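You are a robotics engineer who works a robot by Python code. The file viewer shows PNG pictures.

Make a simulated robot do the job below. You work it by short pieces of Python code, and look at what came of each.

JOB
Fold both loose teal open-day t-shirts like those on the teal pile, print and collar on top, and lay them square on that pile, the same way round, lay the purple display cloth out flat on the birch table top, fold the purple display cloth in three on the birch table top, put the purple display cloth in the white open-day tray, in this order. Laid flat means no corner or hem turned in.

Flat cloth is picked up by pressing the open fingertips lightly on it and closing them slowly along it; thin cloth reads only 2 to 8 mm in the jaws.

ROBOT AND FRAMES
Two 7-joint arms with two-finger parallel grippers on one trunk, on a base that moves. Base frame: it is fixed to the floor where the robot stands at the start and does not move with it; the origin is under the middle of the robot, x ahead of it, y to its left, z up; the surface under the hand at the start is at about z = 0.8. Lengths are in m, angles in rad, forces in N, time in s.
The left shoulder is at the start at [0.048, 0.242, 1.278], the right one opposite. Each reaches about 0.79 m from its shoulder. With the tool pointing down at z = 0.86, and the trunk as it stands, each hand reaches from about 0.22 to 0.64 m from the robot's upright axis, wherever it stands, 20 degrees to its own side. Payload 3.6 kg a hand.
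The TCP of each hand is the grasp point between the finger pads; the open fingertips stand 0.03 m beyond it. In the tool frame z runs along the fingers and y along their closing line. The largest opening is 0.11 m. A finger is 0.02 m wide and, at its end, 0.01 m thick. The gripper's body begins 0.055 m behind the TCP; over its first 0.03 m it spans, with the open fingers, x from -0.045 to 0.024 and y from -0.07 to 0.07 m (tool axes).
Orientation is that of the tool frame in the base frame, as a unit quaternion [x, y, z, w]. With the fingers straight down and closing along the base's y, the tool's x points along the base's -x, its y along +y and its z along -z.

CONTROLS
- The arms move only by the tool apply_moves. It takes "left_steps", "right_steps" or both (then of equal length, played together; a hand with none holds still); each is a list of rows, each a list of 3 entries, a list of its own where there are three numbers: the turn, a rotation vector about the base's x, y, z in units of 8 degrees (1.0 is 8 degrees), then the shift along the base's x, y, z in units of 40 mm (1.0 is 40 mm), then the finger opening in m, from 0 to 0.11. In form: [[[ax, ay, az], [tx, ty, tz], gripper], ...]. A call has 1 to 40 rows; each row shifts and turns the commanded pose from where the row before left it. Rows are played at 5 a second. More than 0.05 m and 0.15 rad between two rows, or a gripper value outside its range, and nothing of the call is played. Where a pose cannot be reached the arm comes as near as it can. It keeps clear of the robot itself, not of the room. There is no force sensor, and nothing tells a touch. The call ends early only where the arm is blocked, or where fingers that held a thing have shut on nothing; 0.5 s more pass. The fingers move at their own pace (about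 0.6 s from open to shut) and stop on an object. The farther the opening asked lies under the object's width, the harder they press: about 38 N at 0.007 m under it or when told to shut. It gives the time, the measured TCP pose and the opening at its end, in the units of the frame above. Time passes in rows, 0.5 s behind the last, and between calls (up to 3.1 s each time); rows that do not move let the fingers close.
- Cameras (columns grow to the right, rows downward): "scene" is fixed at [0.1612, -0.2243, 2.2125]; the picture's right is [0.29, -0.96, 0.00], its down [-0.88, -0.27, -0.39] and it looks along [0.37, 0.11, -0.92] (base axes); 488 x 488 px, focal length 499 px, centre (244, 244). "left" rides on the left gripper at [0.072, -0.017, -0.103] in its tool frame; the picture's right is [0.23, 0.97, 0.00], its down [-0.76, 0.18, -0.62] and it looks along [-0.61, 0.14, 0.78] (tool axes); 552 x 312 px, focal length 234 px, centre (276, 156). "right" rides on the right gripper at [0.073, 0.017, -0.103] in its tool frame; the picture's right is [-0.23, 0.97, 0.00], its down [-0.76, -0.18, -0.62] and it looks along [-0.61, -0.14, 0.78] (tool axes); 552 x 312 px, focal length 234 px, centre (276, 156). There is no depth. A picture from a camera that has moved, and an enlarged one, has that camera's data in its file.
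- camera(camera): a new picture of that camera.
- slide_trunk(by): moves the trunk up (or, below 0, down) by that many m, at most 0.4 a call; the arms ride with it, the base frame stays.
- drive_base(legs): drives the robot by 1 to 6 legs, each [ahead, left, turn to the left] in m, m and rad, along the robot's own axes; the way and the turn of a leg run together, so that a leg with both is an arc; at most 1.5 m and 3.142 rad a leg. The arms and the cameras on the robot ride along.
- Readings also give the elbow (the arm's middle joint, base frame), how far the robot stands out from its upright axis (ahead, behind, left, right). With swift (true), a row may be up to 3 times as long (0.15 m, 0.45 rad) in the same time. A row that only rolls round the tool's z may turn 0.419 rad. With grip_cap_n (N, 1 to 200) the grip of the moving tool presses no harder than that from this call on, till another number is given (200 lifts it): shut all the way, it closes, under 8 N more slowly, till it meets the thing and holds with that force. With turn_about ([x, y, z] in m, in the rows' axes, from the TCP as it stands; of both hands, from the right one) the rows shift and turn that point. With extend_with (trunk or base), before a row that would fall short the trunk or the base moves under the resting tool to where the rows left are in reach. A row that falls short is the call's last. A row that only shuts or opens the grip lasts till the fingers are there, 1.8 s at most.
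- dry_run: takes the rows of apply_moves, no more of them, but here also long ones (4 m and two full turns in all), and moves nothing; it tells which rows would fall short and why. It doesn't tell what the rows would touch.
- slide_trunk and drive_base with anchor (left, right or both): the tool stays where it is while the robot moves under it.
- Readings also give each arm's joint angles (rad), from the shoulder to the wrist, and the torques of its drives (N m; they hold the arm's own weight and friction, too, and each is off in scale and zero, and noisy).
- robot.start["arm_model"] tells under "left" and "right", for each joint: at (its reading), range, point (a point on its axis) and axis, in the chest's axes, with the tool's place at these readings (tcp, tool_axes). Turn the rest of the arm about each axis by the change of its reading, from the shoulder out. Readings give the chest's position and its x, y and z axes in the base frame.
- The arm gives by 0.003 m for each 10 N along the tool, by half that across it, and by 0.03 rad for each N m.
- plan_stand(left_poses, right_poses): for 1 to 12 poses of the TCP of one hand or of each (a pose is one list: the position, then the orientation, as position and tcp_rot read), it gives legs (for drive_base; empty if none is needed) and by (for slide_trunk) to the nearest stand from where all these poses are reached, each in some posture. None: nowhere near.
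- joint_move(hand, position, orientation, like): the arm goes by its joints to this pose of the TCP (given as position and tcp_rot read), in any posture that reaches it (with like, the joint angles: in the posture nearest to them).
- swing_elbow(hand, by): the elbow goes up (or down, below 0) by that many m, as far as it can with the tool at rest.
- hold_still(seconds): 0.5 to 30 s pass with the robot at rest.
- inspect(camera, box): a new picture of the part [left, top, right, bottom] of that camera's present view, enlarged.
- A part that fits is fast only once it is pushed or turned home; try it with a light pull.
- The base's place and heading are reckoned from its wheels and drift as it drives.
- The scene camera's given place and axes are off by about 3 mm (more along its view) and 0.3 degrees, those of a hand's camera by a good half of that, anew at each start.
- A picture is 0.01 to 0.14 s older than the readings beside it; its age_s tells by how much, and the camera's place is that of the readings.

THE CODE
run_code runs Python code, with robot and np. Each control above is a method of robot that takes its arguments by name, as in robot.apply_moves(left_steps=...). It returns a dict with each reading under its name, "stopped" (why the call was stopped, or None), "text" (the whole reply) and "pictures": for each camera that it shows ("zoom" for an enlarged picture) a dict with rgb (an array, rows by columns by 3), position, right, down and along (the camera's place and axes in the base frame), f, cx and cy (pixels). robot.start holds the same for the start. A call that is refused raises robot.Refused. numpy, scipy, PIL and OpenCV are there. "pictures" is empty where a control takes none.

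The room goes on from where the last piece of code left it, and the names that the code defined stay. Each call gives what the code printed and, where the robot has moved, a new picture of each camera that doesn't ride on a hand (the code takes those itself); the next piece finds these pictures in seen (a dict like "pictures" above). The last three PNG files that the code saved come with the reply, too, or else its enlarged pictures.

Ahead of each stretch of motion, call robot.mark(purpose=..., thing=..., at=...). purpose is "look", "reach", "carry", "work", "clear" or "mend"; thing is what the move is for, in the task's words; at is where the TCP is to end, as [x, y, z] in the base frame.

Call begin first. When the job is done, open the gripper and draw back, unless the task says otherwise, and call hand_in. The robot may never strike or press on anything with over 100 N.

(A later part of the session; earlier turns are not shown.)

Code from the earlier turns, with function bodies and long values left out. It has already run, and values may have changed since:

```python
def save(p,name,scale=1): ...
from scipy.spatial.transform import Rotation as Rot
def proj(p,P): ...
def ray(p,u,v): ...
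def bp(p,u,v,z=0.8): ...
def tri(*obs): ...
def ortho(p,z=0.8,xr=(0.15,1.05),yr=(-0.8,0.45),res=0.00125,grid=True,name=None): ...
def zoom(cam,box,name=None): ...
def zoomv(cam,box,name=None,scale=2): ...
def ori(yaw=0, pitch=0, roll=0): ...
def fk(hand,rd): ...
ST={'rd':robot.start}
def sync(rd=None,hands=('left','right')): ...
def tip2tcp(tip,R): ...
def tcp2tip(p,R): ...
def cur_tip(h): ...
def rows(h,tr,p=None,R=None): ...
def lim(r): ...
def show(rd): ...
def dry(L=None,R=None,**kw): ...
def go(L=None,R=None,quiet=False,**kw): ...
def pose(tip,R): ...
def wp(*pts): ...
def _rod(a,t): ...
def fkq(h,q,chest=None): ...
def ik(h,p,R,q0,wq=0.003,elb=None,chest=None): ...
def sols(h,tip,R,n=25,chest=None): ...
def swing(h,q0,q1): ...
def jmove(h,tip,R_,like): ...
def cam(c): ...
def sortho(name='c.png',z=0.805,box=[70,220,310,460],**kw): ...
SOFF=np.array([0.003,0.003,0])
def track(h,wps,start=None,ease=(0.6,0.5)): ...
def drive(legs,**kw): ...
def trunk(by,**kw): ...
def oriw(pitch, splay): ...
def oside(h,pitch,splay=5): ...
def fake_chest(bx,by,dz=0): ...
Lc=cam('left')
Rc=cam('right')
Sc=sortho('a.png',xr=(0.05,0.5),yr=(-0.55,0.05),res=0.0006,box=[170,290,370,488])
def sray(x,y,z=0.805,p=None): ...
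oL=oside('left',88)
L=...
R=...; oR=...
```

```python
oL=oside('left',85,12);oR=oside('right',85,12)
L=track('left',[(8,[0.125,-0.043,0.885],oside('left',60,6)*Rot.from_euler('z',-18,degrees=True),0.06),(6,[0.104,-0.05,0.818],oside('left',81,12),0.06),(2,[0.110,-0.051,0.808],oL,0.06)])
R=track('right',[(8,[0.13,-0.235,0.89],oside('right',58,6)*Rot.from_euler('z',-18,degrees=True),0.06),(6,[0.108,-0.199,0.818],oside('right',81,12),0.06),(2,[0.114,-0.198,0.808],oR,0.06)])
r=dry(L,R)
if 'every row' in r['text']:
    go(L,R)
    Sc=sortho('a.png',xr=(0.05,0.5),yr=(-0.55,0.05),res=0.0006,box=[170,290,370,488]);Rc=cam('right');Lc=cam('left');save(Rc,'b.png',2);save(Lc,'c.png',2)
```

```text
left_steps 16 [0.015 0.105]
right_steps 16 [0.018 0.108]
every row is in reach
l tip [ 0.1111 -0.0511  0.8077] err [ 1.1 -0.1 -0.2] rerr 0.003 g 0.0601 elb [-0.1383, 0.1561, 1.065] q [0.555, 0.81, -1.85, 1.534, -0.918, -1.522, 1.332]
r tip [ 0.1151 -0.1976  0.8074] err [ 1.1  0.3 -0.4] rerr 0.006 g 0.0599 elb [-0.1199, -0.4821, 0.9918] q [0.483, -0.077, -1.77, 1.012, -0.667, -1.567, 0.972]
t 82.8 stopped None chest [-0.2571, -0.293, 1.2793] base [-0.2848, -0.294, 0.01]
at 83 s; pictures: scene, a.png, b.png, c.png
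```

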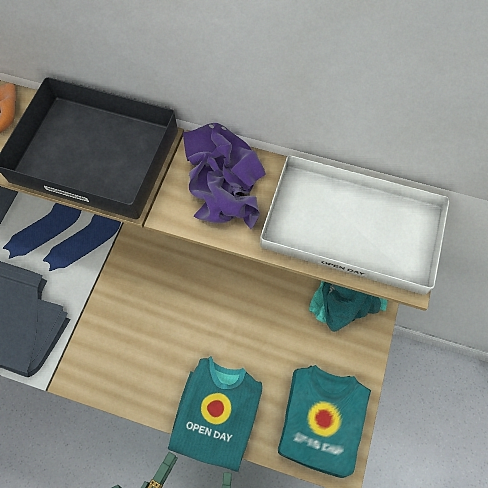

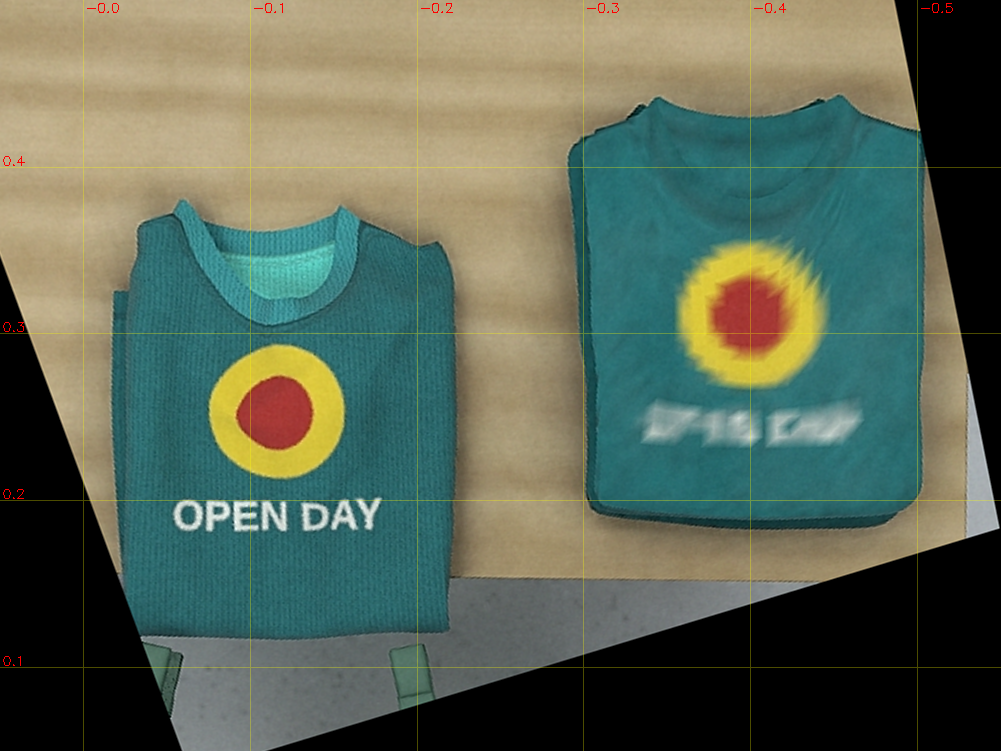

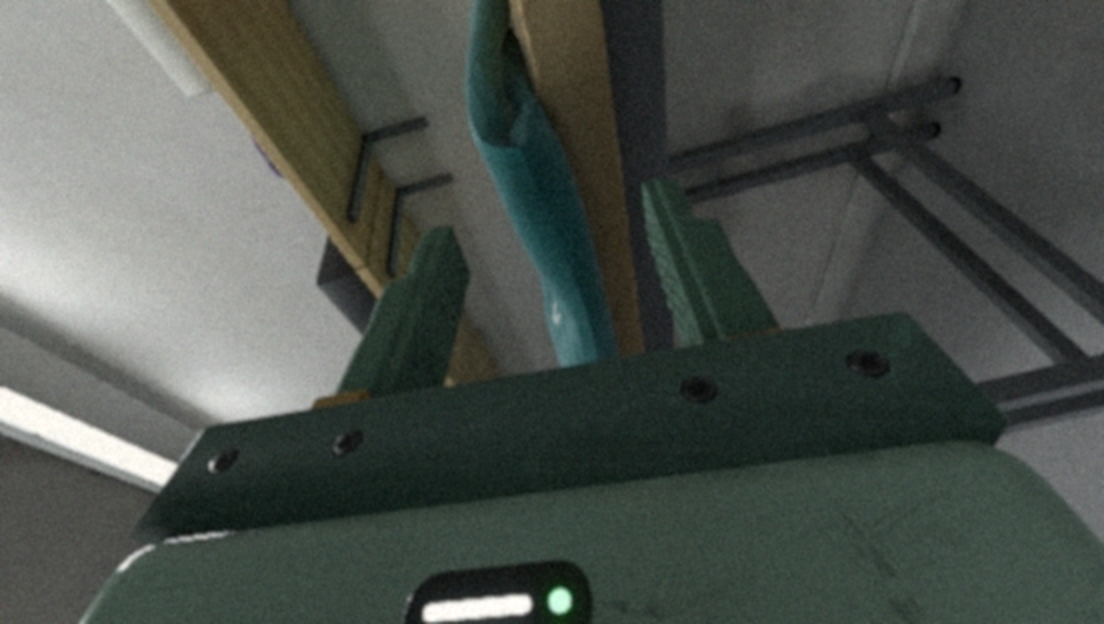

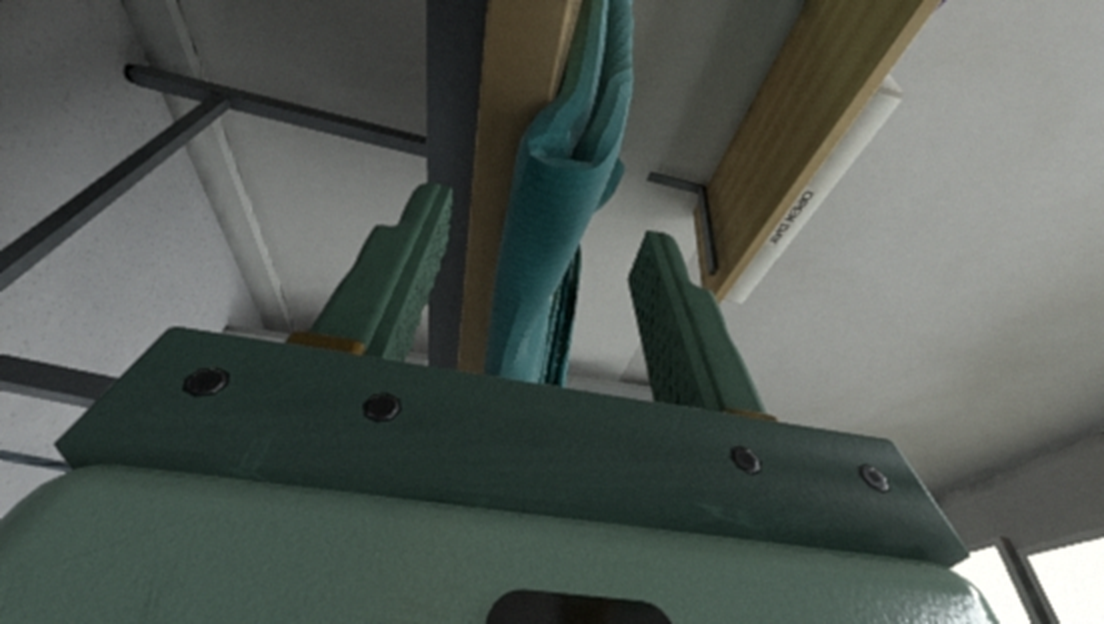

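```python
L=track('left',[(3,[0.149,-0.057,0.808],None,0.05),(3,None,None,0.0),(1,None,None,None)])
R=track('right',[(3,[0.152,-0.191,0.808],None,0.05),(3,None,None,0.0),(1,None,None,None)])
go(L,R)
def py(d): return Rot.from_euler('y',d,degrees=True)   # positive: fingers dip down
robot.mark(purpose='carry',thing='folded teal t-shirt to the teal pile',at=[0.19,-0.33,0.875])
L=track('left',[(3,[0.158,-0.057,0.85],py(5)*oL,None),(6,[0.24,-0.057,0.99],py(28)*oL,None),(5,[0.33,-0.065,1.10],py(45)*oL,None)])
R=track('right',[(3,[0.161,-0.191,0.85],py(5)*oR,None),(6,[0.243,-0.191,0.99],py(28)*oR,None),(5,[0.333,-0.199,1.10],py(45)*oR,None)])
r=dry(L,R)
if 'every row' in r['text'] and min(ST['rd']['left_grip_width'],ST['rd']['right_grip_width'])>0.003:
    go(L,R)
    zoomv('scene',[150,280,370,488],'a.png');Rc=cam('right');Lc=cam('left');save(Rc,'b.png',2);save(Lc,'c.png',2)
```

```text
l tip [ 0.1503 -0.0569  0.8076] err [ 1.3  0.2 -0.4] rerr 0.003 g 0.0076 elb [-0.1172, 0.1441, 1.065] q [0.634, 0.763, -1.861, 1.468, -0.89, -1.45, 1.332]
r tip [ 0.153  -0.1905  0.8073] err [ 1.   0.4 -0.6] rerr 0.005 g 0.009 elb [-0.105, -0.4631, 1.0027] q [0.541, -0.136, -1.759, 0.881, -0.67, -1.471, 0.991]
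t 94.4 stopped None chest [-0.2571, -0.293, 1.2791] base [-0.2848, -0.294, 0.01]
left_steps 14 [0.035 0.067]
right_steps 14 [0.035 0.067]
every row is in reach
l tip [ 0.3306 -0.065   1.1004] err [0.5 0.1 0.4] rerr 0.003 g 0.0071 elb [-0.02, 0.1678, 1.329] q [1.93, 0.855, -1.998, 1.744, 1.443, -0.859, -0.342]
r tip [ 0.3338 -0.1988  1.0993] err [ 0.7  0.2 -0.7] rerr 0.005 g 0.0085 elb [0.0471, -0.4701, 1.1601] q [1.197, -0.129, -0.927, 1.257, 0.92, -1.744, -0.141]
t 98.3 stopped None chest [-0.2568, -0.2929, 1.2791] base [-0.2848, -0.294, 0.01]
at 99 s; pictures: scene, a.png, b.png, c.png
```

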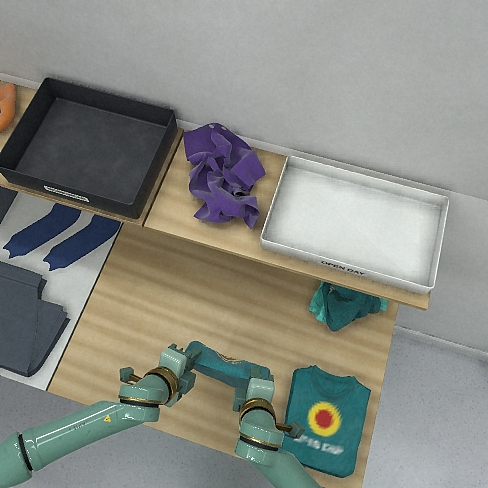

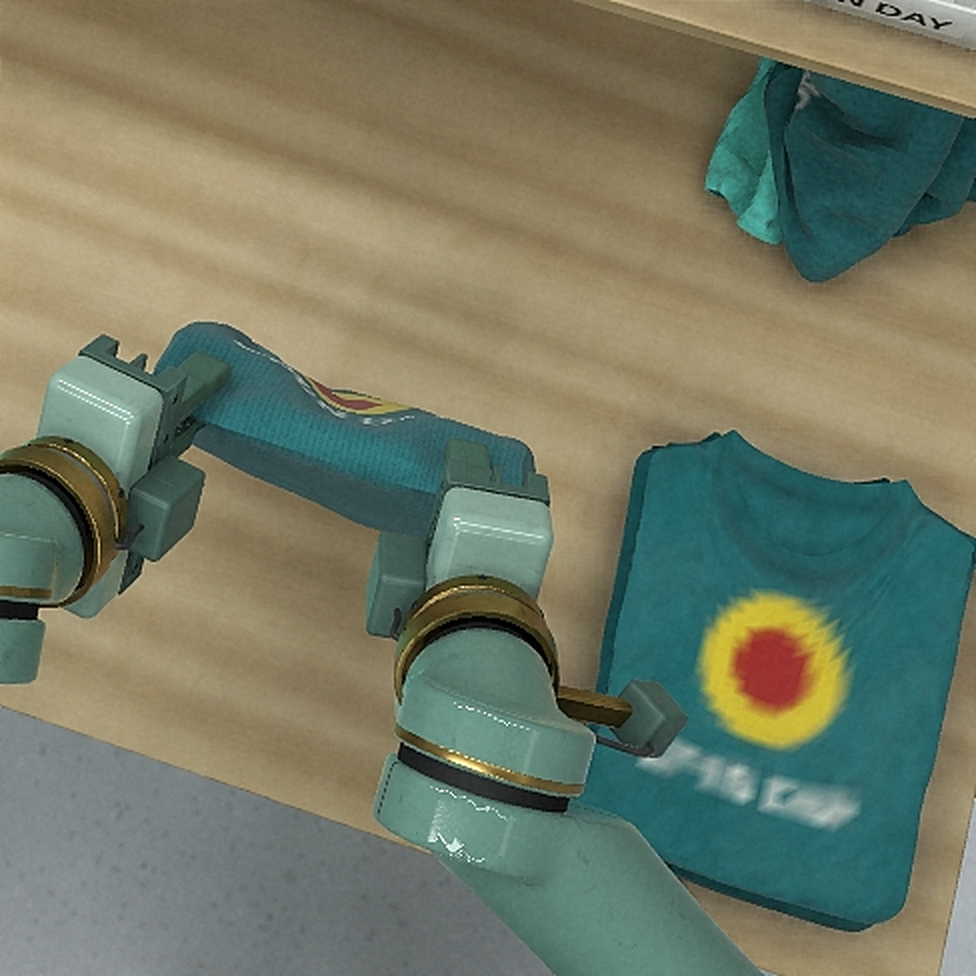

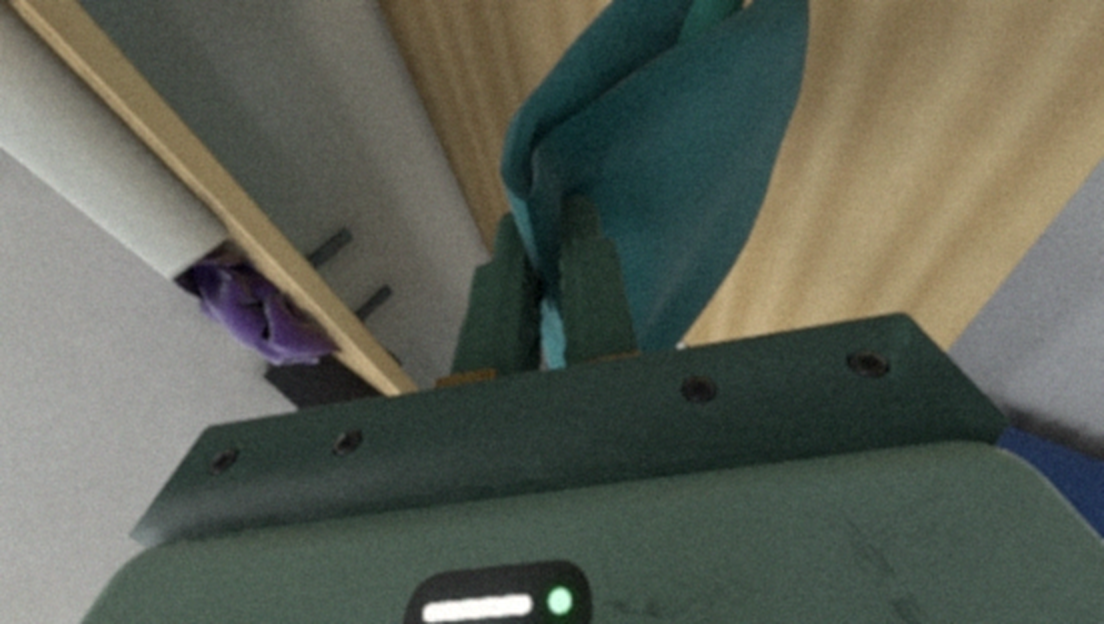

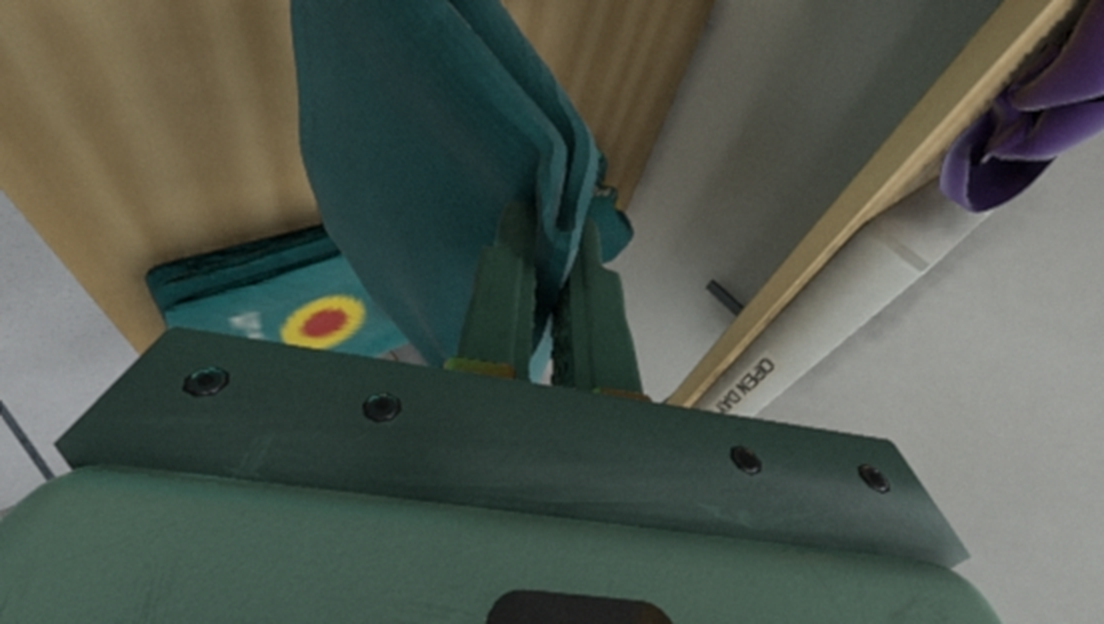

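```python
yl,yr=-0.335,-0.469
def both(w,f=None):
    L=track('left',[(n,[x,yl if y is None else y+0.067,z],py(d)*oL,g) for n,x,y,z,d,g in w])
    R=track('right',[(n,[x+0.003,yr if y is None else y-0.067,z],py(d)*oR,g) for n,x,y,z,d,g in w])
    return L,R
L,R=both([(7,0.43,-0.30,1.125,42,None),(5,0.468,None,1.115,38,None),(3,0.470,None,1.068,36,None)])
L2,R2=both([(7,0.43,-0.30,1.125,42,None),(5,0.468,None,1.115,38,None),(3,0.470,None,1.068,36,None),(5,0.385,None,1.01,28,None),(9,0.217,None,0.875,8,None)])
r=dry(L2,R2)
if 'every row' in r['text']:
    go(L,R)
    zoomv('scene',[230,280,430,480],'a.png');Rc=cam('right');Lc=cam('left');save(Rc,'b.png',2);save(Lc,'c.png',2)
```

```text
left_steps 29 [0.032 0.039]
right_steps 29 [0.032 0.039]
every row is in reach
l tip [ 0.4709 -0.3353  1.0679] err [ 0.9 -0.3 -0.1] rerr 0.004 g 0.0071 elb [0.0581, -0.1479, 1.2499] q [1.578, -0.229, -1.838, 0.396, 1.506, -0.716, -0.625]
r tip [ 0.4734 -0.4692  1.0675] err [ 0.4 -0.3 -0.5] rerr 0.004 g 0.0085 elb [0.043, -0.612, 1.1581] q [1.169, 0.316, -0.749, 1.025, 0.99, -1.119, -0.935]
t 103.6 stopped None chest [-0.2567, -0.2935, 1.2794] base [-0.2848, -0.294, 0.01]
at 104 s; pictures: scene, a.png, b.png, c.png
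```

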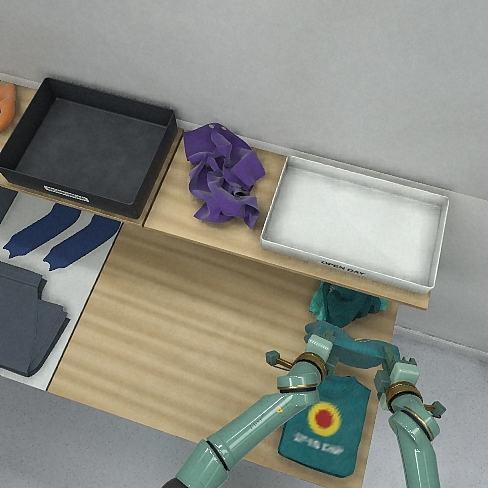

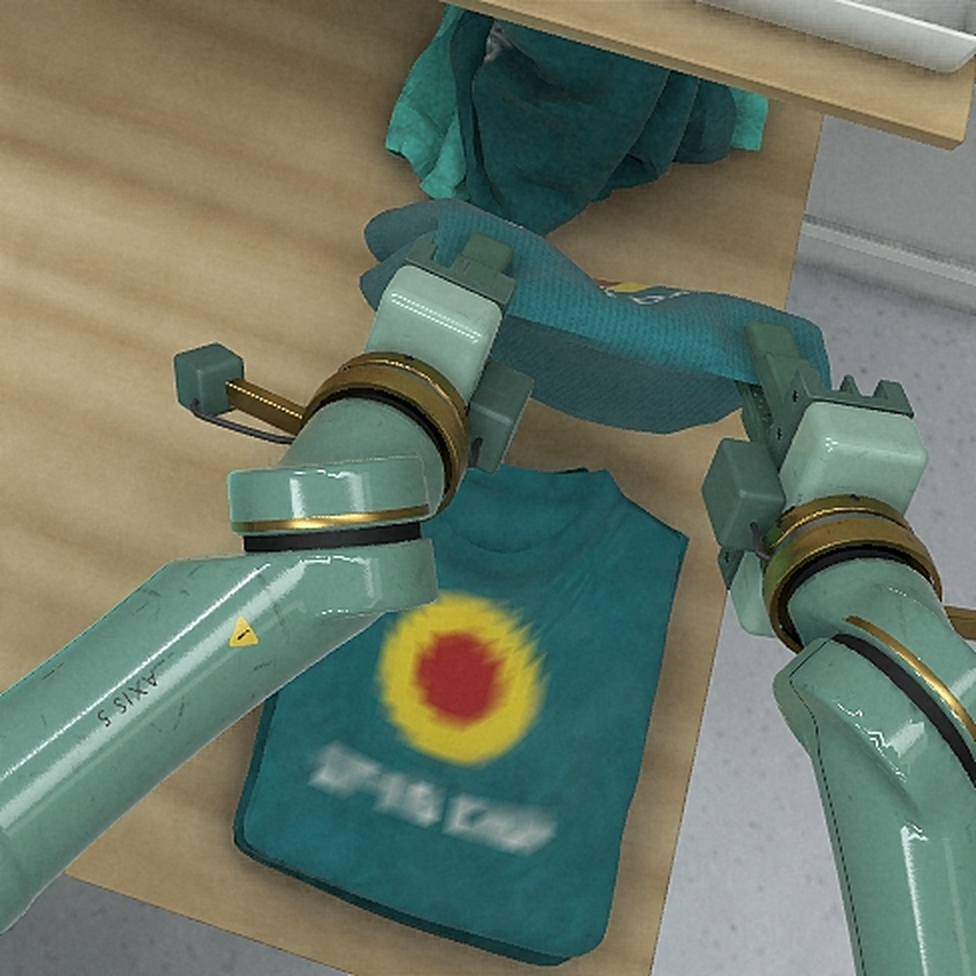

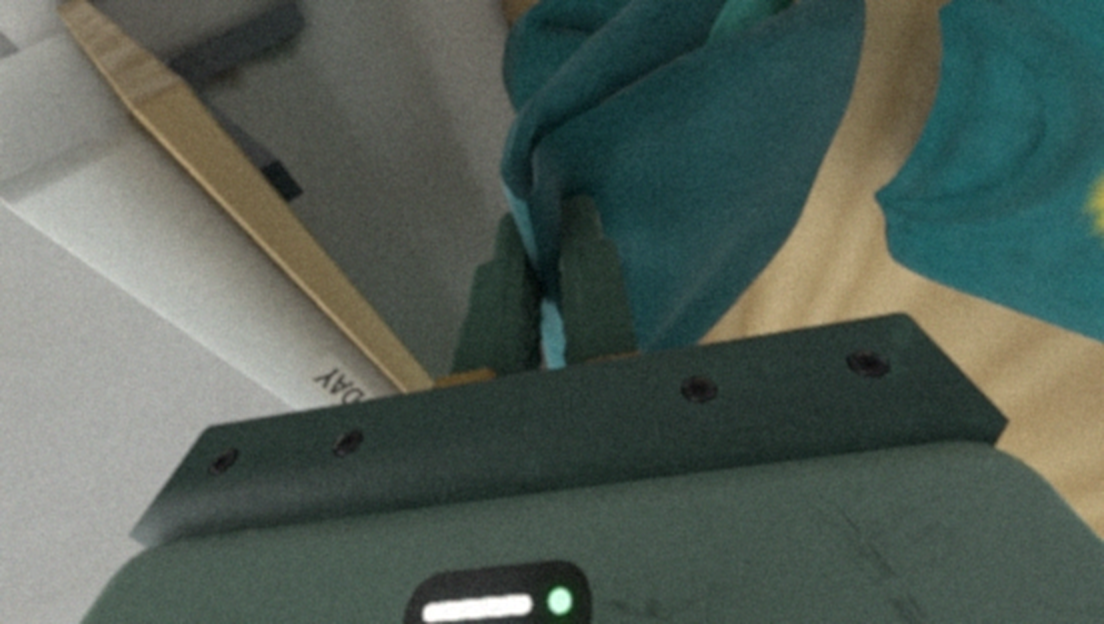

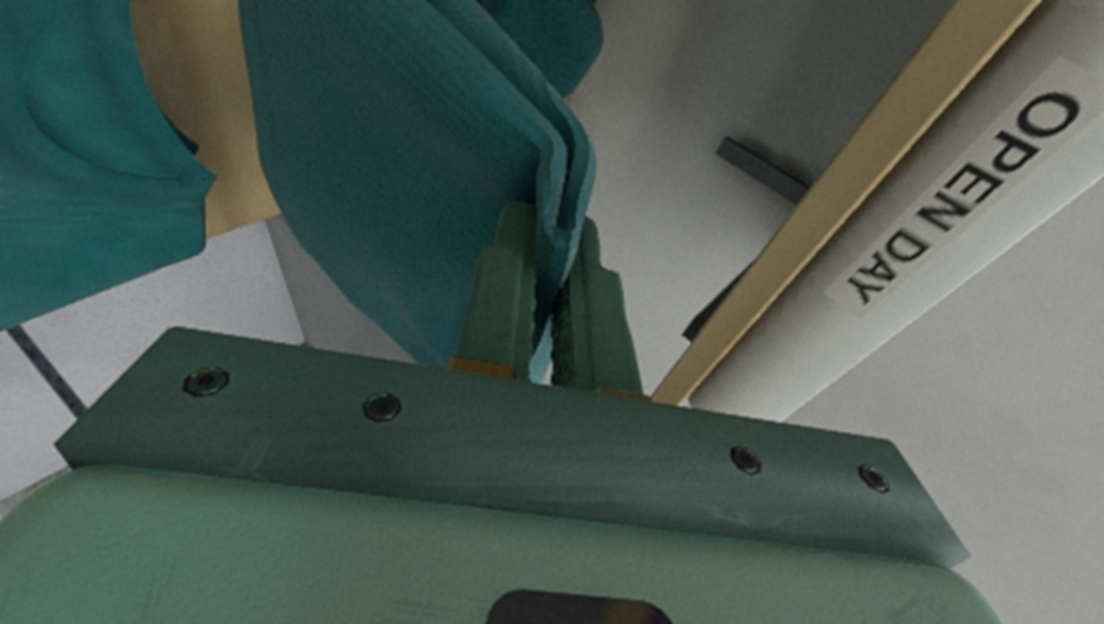

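```python
L,R=both([(6,0.385,None,1.005,28,None),(10,0.219,None,0.877,10,None)])
go(L,R)
Sc=sortho('a.png',z=0.865,box=[255,345,395,485],xr=(0.12,0.52),yr=(-0.58,-0.22),res=0.00045);Rc=cam('right');Lc=cam('left');save(Rc,'b.png',2);save(Lc,'c.png',2)
```

```text
l tip [ 0.219  -0.3352  0.8777] err [ 0.  -0.1  0.7] rerr 0.006 g 0.0071 elb [0.028, -0.0621, 1.114] q [1.152, 0.038, -2.197, 1.461, 0.164, -1.669, 1.143]
r tip [ 0.2218 -0.4685  0.877 ] err [-0.2  0.3  0. ] rerr 0.006 g 0.0084 elb [-0.241, -0.6421, 0.984] q [-0.03, 0.393, -0.45, 1.766, -0.567, -0.375, -0.431]
t 107.6 stopped None chest [-0.257, -0.2933, 1.2791] base [-0.2848, -0.294, 0.01]
at 108 s; pictures: scene, a.png, b.png, c.png
```

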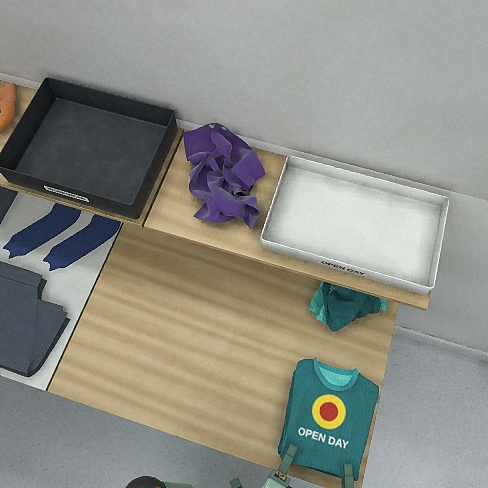

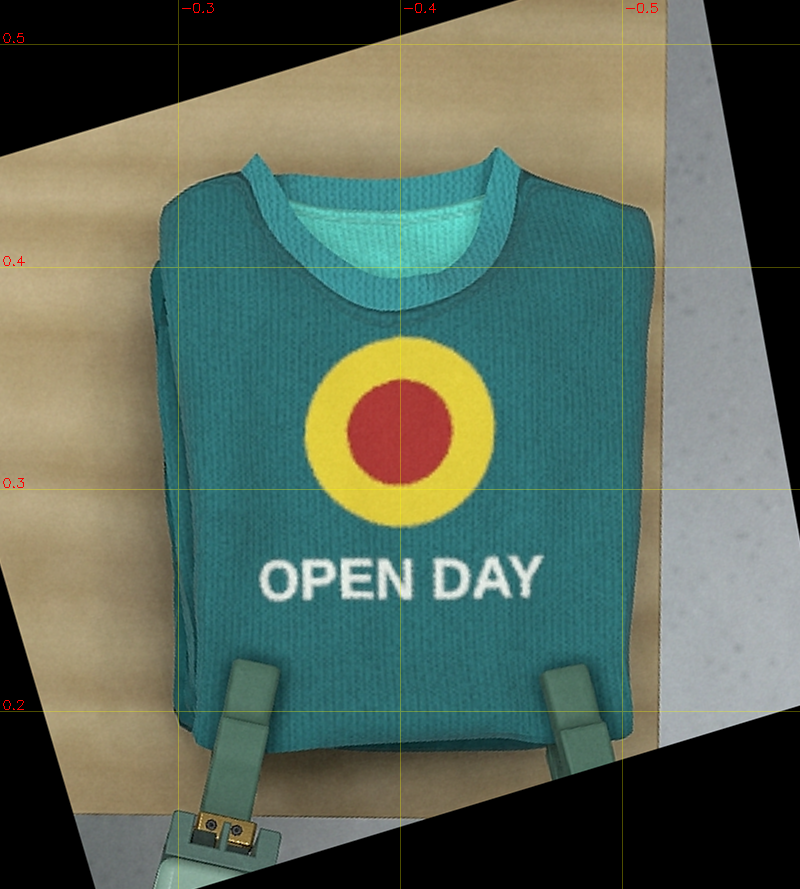

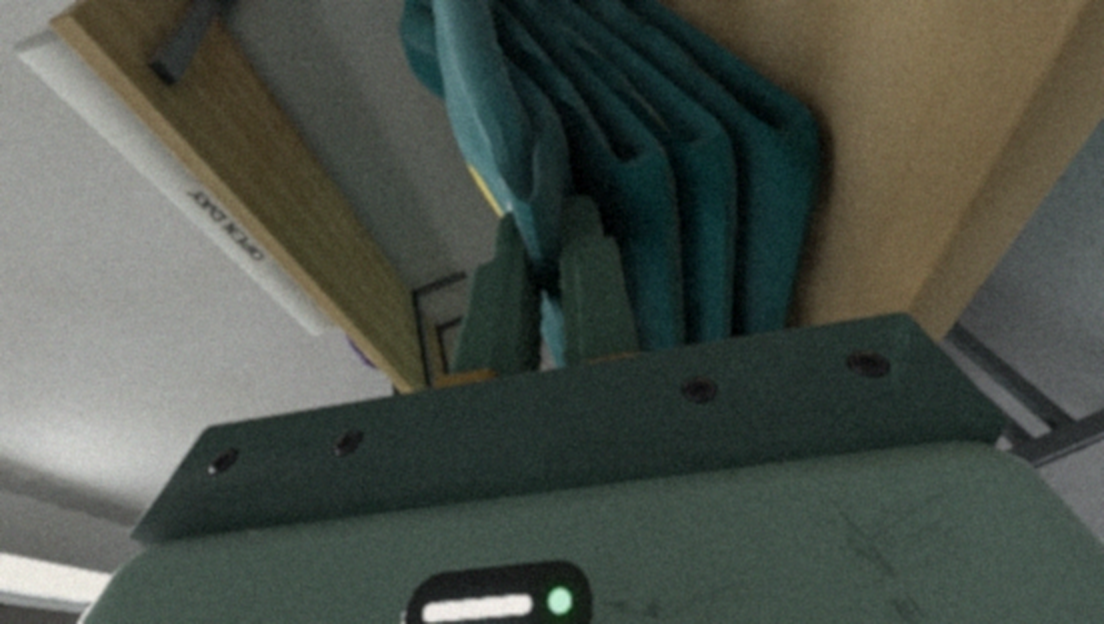

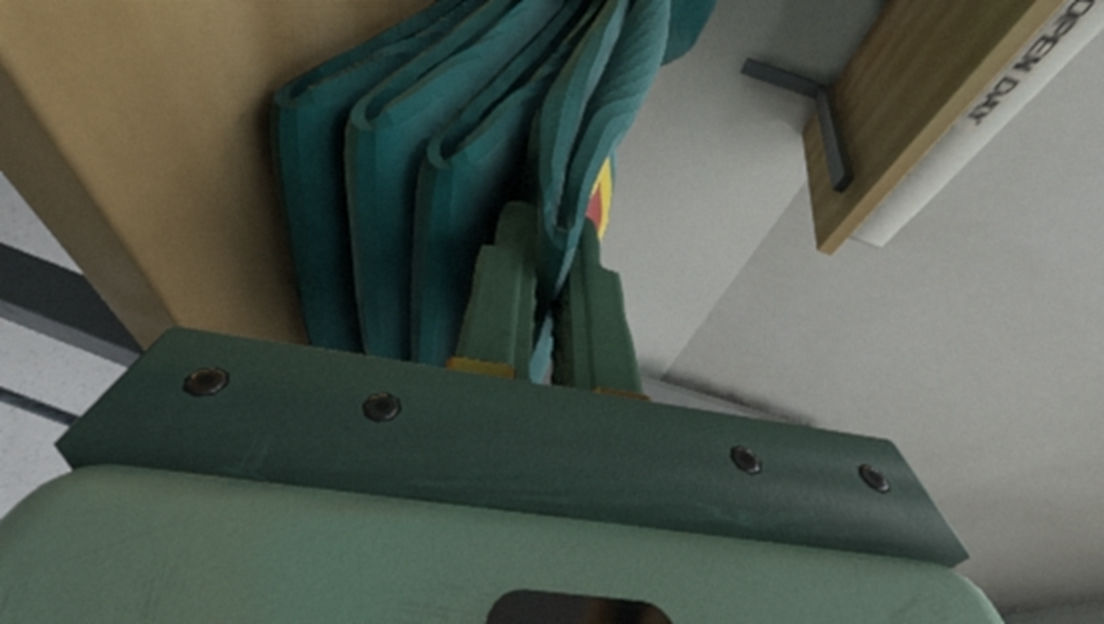

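```python
yl,yr=-0.330,-0.464
L,R=both([(2,0.211,None,0.875,9,None)])
go(L,R,quiet=True)
robot.mark(purpose='clear',thing='teal t-shirt on the pile',at=[0.12,-0.33,0.89])
L,R=both([(2,0.210,None,0.881,8,0.026),(4,0.15,None,0.885,10,0.03)])
go(L,R)
Sc=sortho('a.png',z=0.865,box=[255,345,395,485],xr=(0.12,0.52),yr=(-0.58,-0.22),res=0.00045);Rc=cam('right');Lc=cam('left');save(Rc,'b.png',2);save(Lc,'c.png',2)
```

```text
l tip [ 0.15   -0.3305  0.886 ] err [ 0.  -0.3  0.9] rerr 0.006 g 0.0293 elb [0.011, -0.0439, 1.0889] q [1.051, 0.099, -2.159, 1.669, 0.173, -1.927, 1.148]
r tip [ 0.1528 -0.4646  0.8854] err [-0.2 -0.8  0.4] rerr 0.005 g 0.0294 elb [-0.3089, -0.6408, 0.9918] q [-0.264, 0.382, -0.391, 1.962, -0.667, -0.375, -0.431]
t 111.4 stopped None chest [-0.2569, -0.2933, 1.2792] base [-0.2848, -0.294, 0.01]
at 111 s; pictures: scene, a.png, b.png, c.png
```

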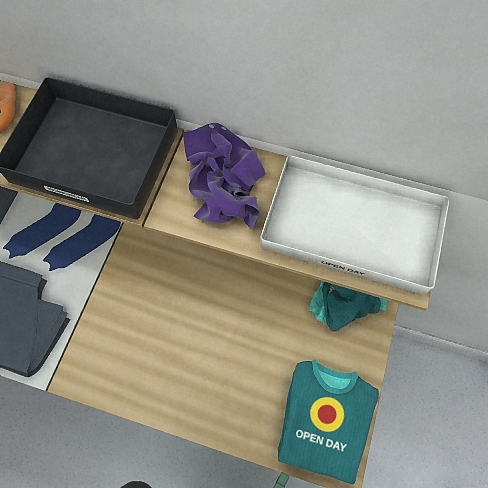

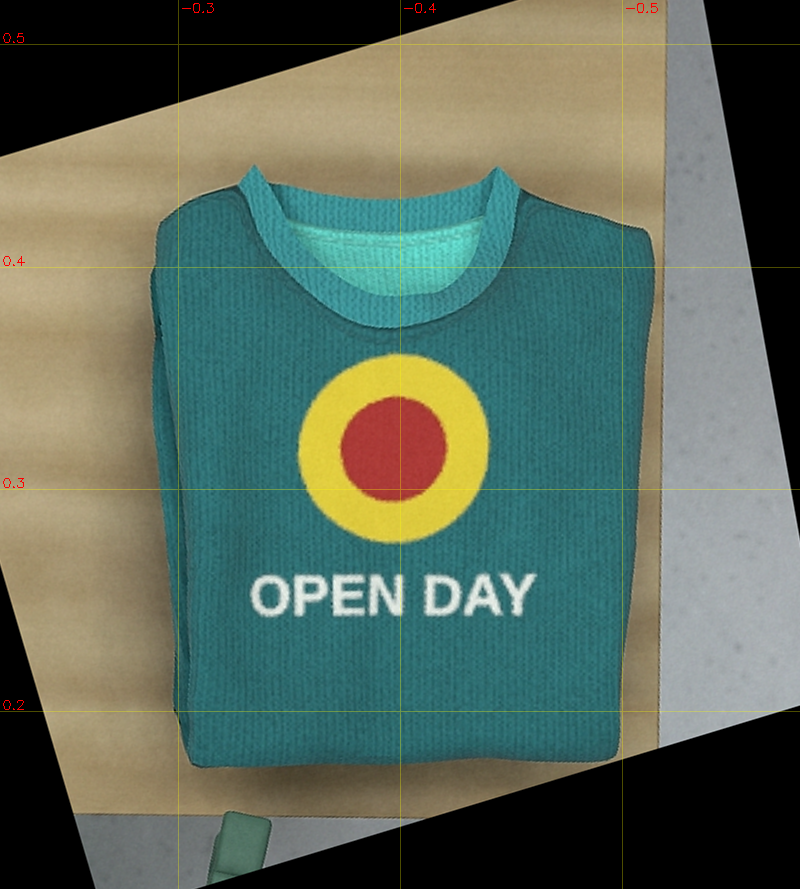

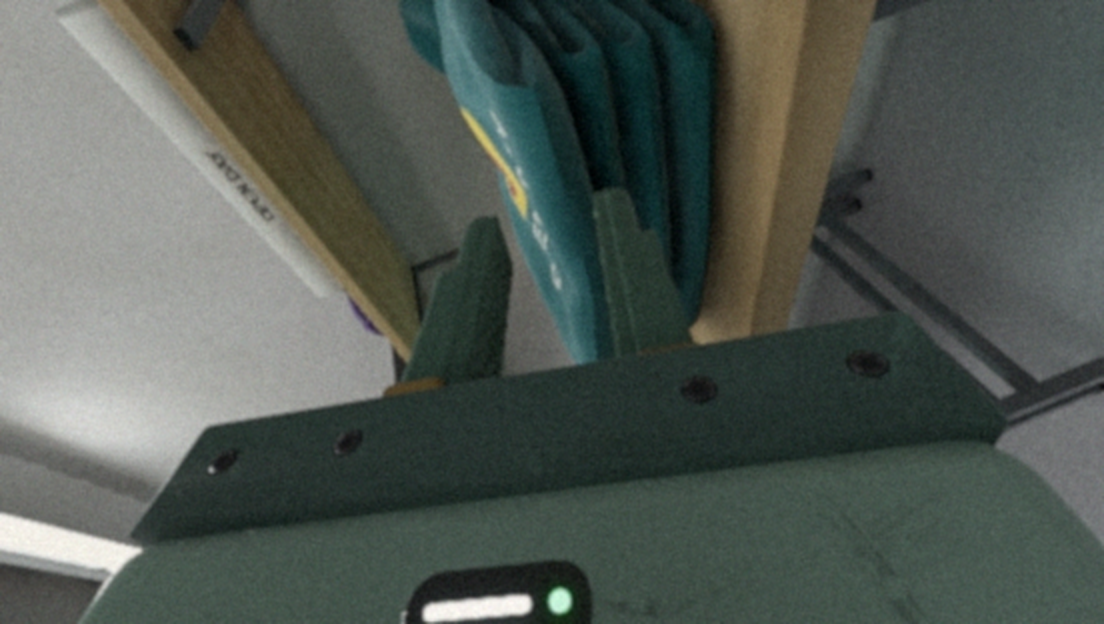

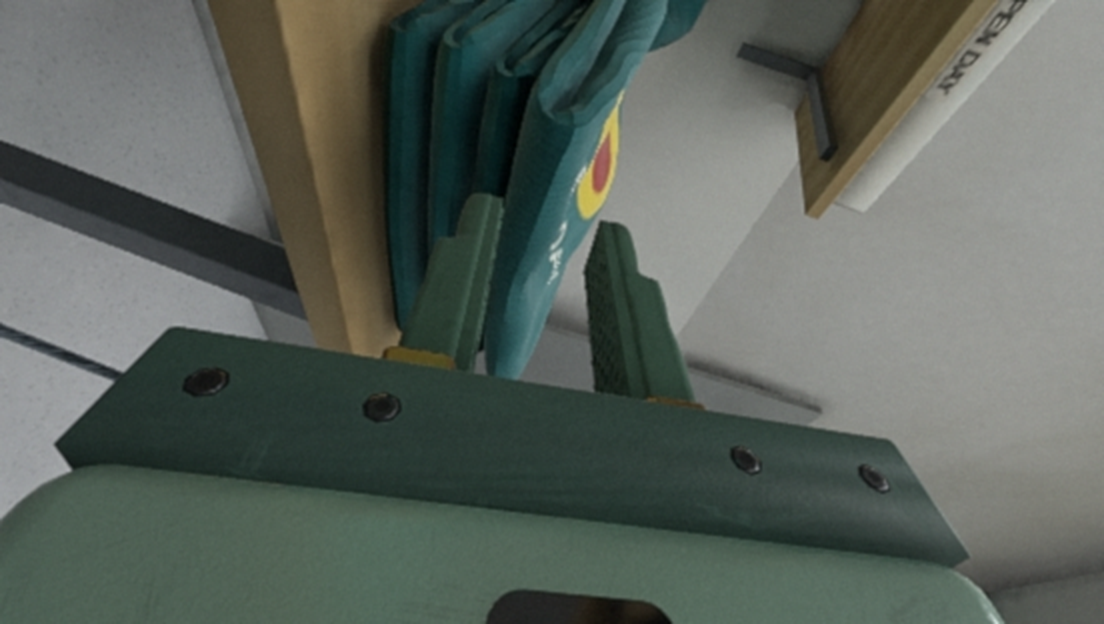

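```python
def aim(az,tilt,spin=0):
    # fingers lean `tilt` deg from straight down toward azimuth az; spin=0: camera on the trailing (low) side, closing line level
    return Rot.from_euler('z',az,degrees=True)*ori(spin,tilt,0)
L=track('left',[(4,[0.135,-0.27,0.95],py(28)*oL,0.05),(9,[0.08,-0.07,1.02],ori(-25,15,0),0.07)])
R=track('right',[(4,[0.15,-0.475,0.955],py(26)*oR*Rot.from_euler('z',22,degrees=True),0.05),(9,[0.185,-0.50,0.975],aim(-30,32,10),0.07)])
r=dry(L,R)
print([np.round(x[1].apply([1,0,0]),2).tolist() for x in R[::2]])
```

```text
left_steps 13 [0.028 0.158]
right_steps 13 [0.024 0.178]
every row is in reach
[[0.16, -0.98, -0.14], [0.05, -0.94, -0.32], [-0.17, -0.86, -0.48], [-0.45, -0.68, -0.58], [-0.67, -0.4, -0.63], [-0.79, -0.07, -0.61], [-0.81, 0.27, -0.52]]
at 111 s; pictures: scene
```

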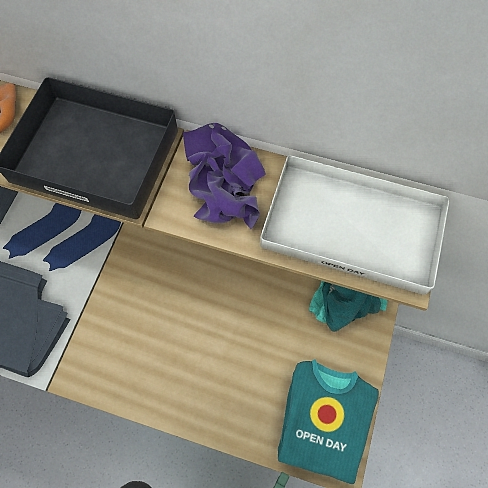

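```python
L=track('left',[(4,[0.135,-0.27,0.95],py(24)*oL,0.05),(12,[0.10,-0.03,1.02],ori(-30,15,0),0.07)])
R=track('right',[(4,[0.15,-0.475,0.955],py(22)*oR*Rot.from_euler('z',20,degrees=True),0.05),(12,[0.225,-0.48,0.975],aim(-30,32,10),0.07)])
r=dry(L,R)
if 'every row' in r['text']:
    robot.mark(purpose='reach',thing='crumpled teal t-shirt',at=[0.57,-0.31,0.86])
    go(L,R)
    drive([[0.247,0.252,-0.01]])
    Rc=cam('right');save(Rc,'b.png',2);Lc=cam('left');save(Lc,'c.png',2)
```

```text
left_steps 16 [0.027 0.116]
right_steps 16 [0.024 0.138]
every row is in reach
l tip [ 0.0996 -0.0293  1.0212] err [-0.5  0.7  1.1] rerr 0.006 g 0.0692 elb [-0.0959, 0.2251, 1.2411] q [1.368, 1.171, -1.433, 2.358, 1.705, -1.758, 1.213]
r tip [ 0.2249 -0.4797  0.9763] err [-0.   0.4  1.4] rerr 0.003 g 0.0685 elb [-0.1081, -0.475, 0.998] q [0.417, -0.169, -0.232, 1.911, 0.368, -2.309, 1.232]
t 116.7 stopped None chest [-0.2569, -0.2925, 1.2789] base [-0.2848, -0.294, 0.01]
l tip [0.3492 0.22   1.0209] err [0. 0. 0.] rerr 0.000 g 0.0692 elb [0.1548, 0.477, 1.2401] q [1.37, 1.169, -1.431, 2.356, 1.707, -1.758, 1.213]
r tip [ 0.4697 -0.2309  0.9759] err [0. 0. 0.] rerr 0.000 g 0.0685 elb [0.1421, -0.241, 0.997] q [0.433, -0.106, -0.281, 1.913, 0.463, -2.36, 1.328]
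t 121.2 stopped None chest [-0.0103, -0.0393, 1.2784] base [-0.0398, -0.0391, -0.009]
at 121 s; pictures: scene, b.png, c.png
```

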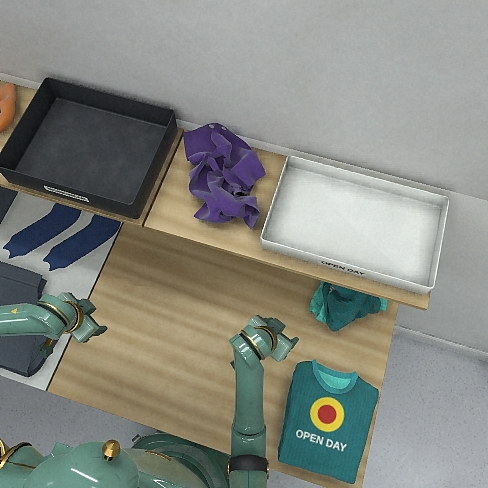

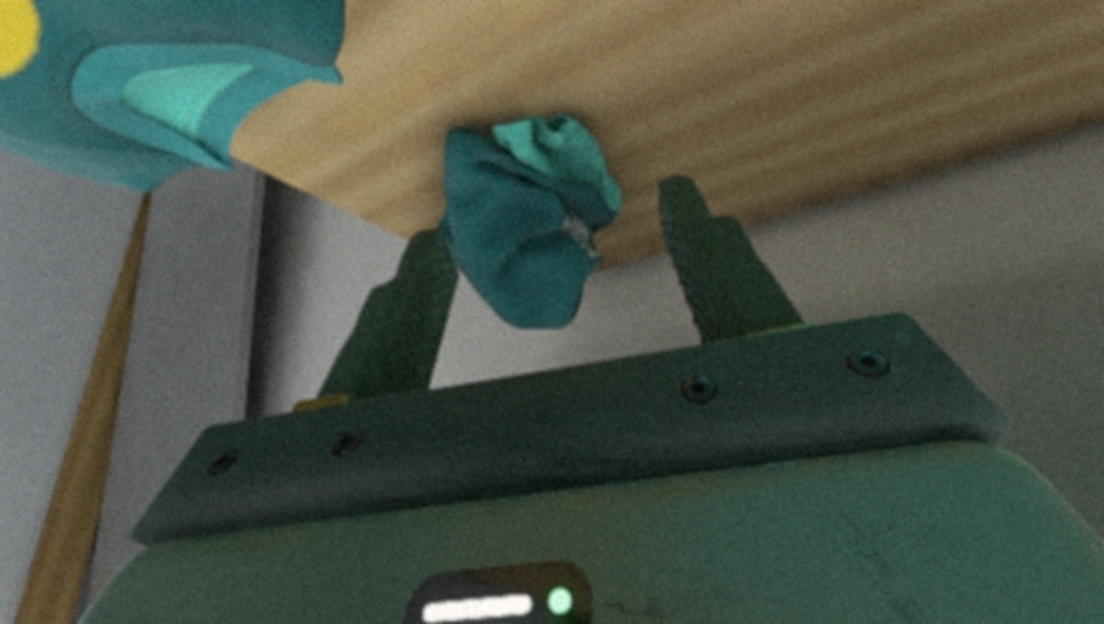

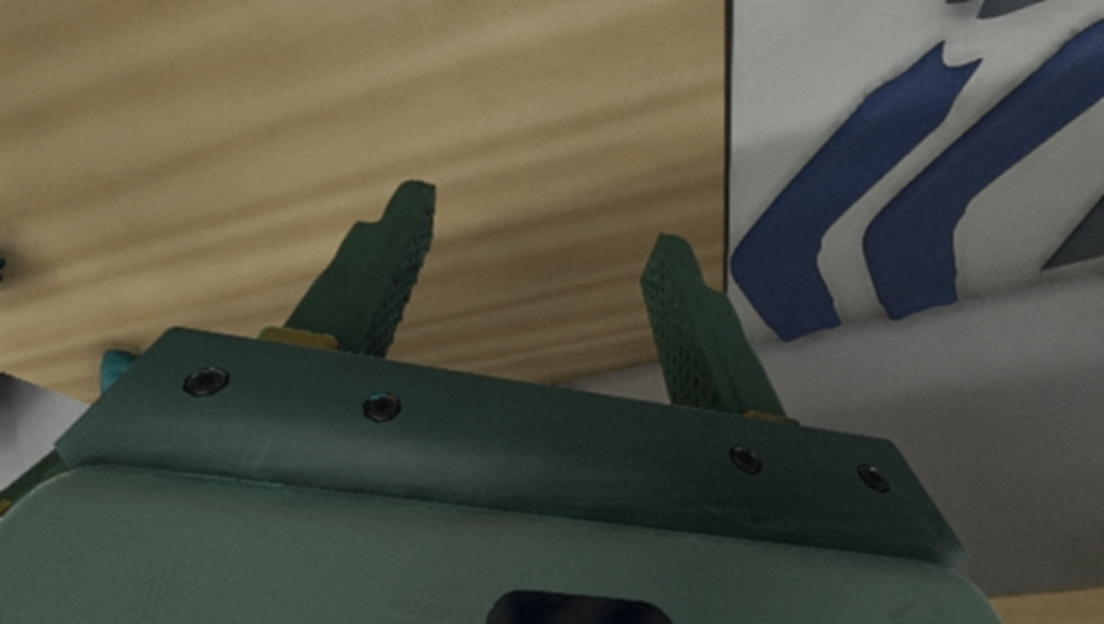

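```python
Za=zoomv('right',[215,48,325,120],'a.png')
Zb=zoomv('scene',[300,270,360,330],'b.png')
```

```text
at 121 s; pictures: a.png, b.png
```

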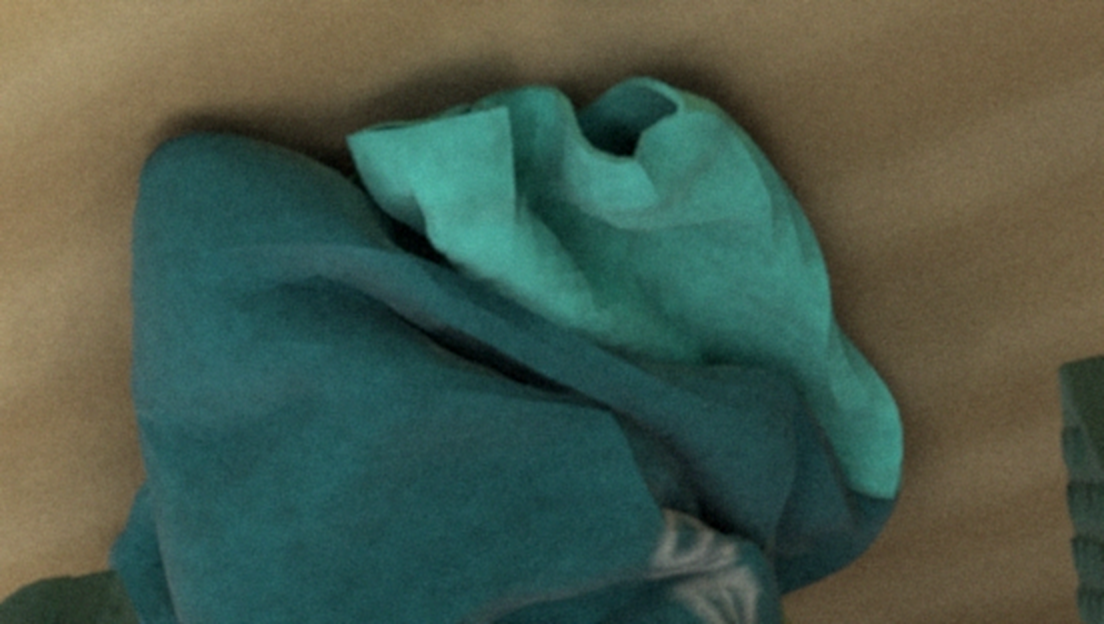

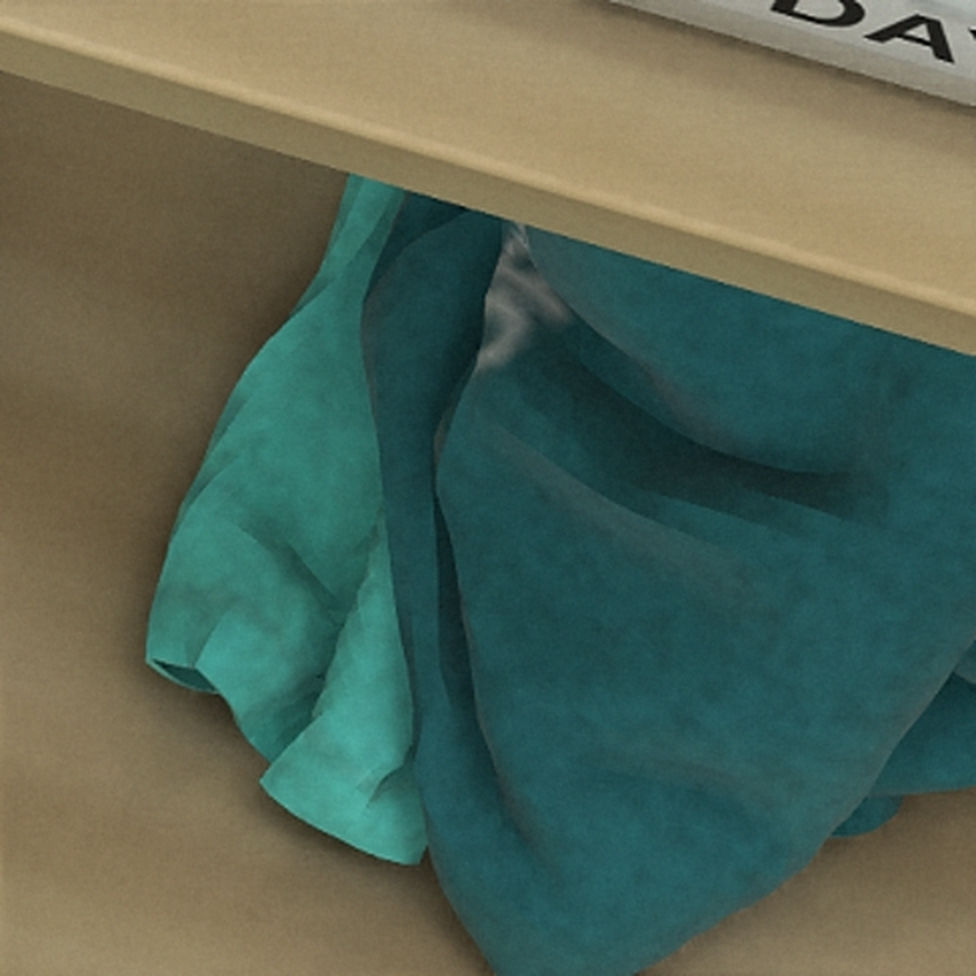

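```python
def soff(p):
    p=dict(p);p['position']=np.array(p['position'])+SOFF;return p
Zb=soff(Zb)
for a,b in (((509,108),(262,781)),((347,135),(418,864)),((638,153),(196,665)),((680,95),(147,660)),((665,512),(478,372))):
    print(tri((Za,a[0]/2,a[1]/2),(Zb,b[0]/2,b[1]/2)))
```

```text
(array([ 0.57112059, -0.31240443,  0.81432069]), [array([-6.3, -1.3]), array([-3.2, -5. ])])
(array([ 0.56678444, -0.34279715,  0.80734691]), [array([-6.2, -1.7]), array([-2.8, -5.5])])
(array([ 0.58538581, -0.29630282,  0.82146367]), [array([-4.1, -0.5]), array([-2.4, -3.1])])
(array([ 0.58605976, -0.28828242,  0.81351212]), [array([-3.8, -0.4]), array([-2.3, -2.8])])
(array([ 0.64354792, -0.32895965,  0.84749473]), [array([-5.4, -0.5]), array([-3.8, -4.5])])
at 121 s; pictures: none, as the robot has not moved
```

```python
oG=aim(-26,33,0);gR=np.array([0.594,-0.308,0.8075])
R=track('right',[(5,[0.555,-0.285,0.875],oG,0.058),(4,gR,oG,0.056)])
r=dry(None,R)
if 'every row' in r['text']:
    go(None,R)
    Rc=cam('right');save(Rc,'b.png',2);zoomv('scene',[250,250,410,410],'a.png')
```

```text
right_steps 9 [0.033 0.023]
every row is in reach
l tip [0.3488 0.2195 1.0212] err [-0.4 -0.5  0.3] rerr 0.000 g 0.0692 elb [0.1548, 0.477, 1.2401] q [1.368, 1.169, -1.433, 2.356, 1.705, -1.758, 1.213]
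r tip [ 0.5929 -0.3084  0.8081] err [-1.2 -0.5  0.5] rerr 0.006 g 0.0574 elb [0.2061, -0.321, 1.0381] q [0.684, 0.164, -0.447, 0.99, 0.314, -1.281, 1.192]
t 123.5 stopped None chest [-0.0108, -0.0399, 1.2789] base [-0.04, -0.0393, -0.009]
at 124 s; pictures: scene, b.png, a.png
```

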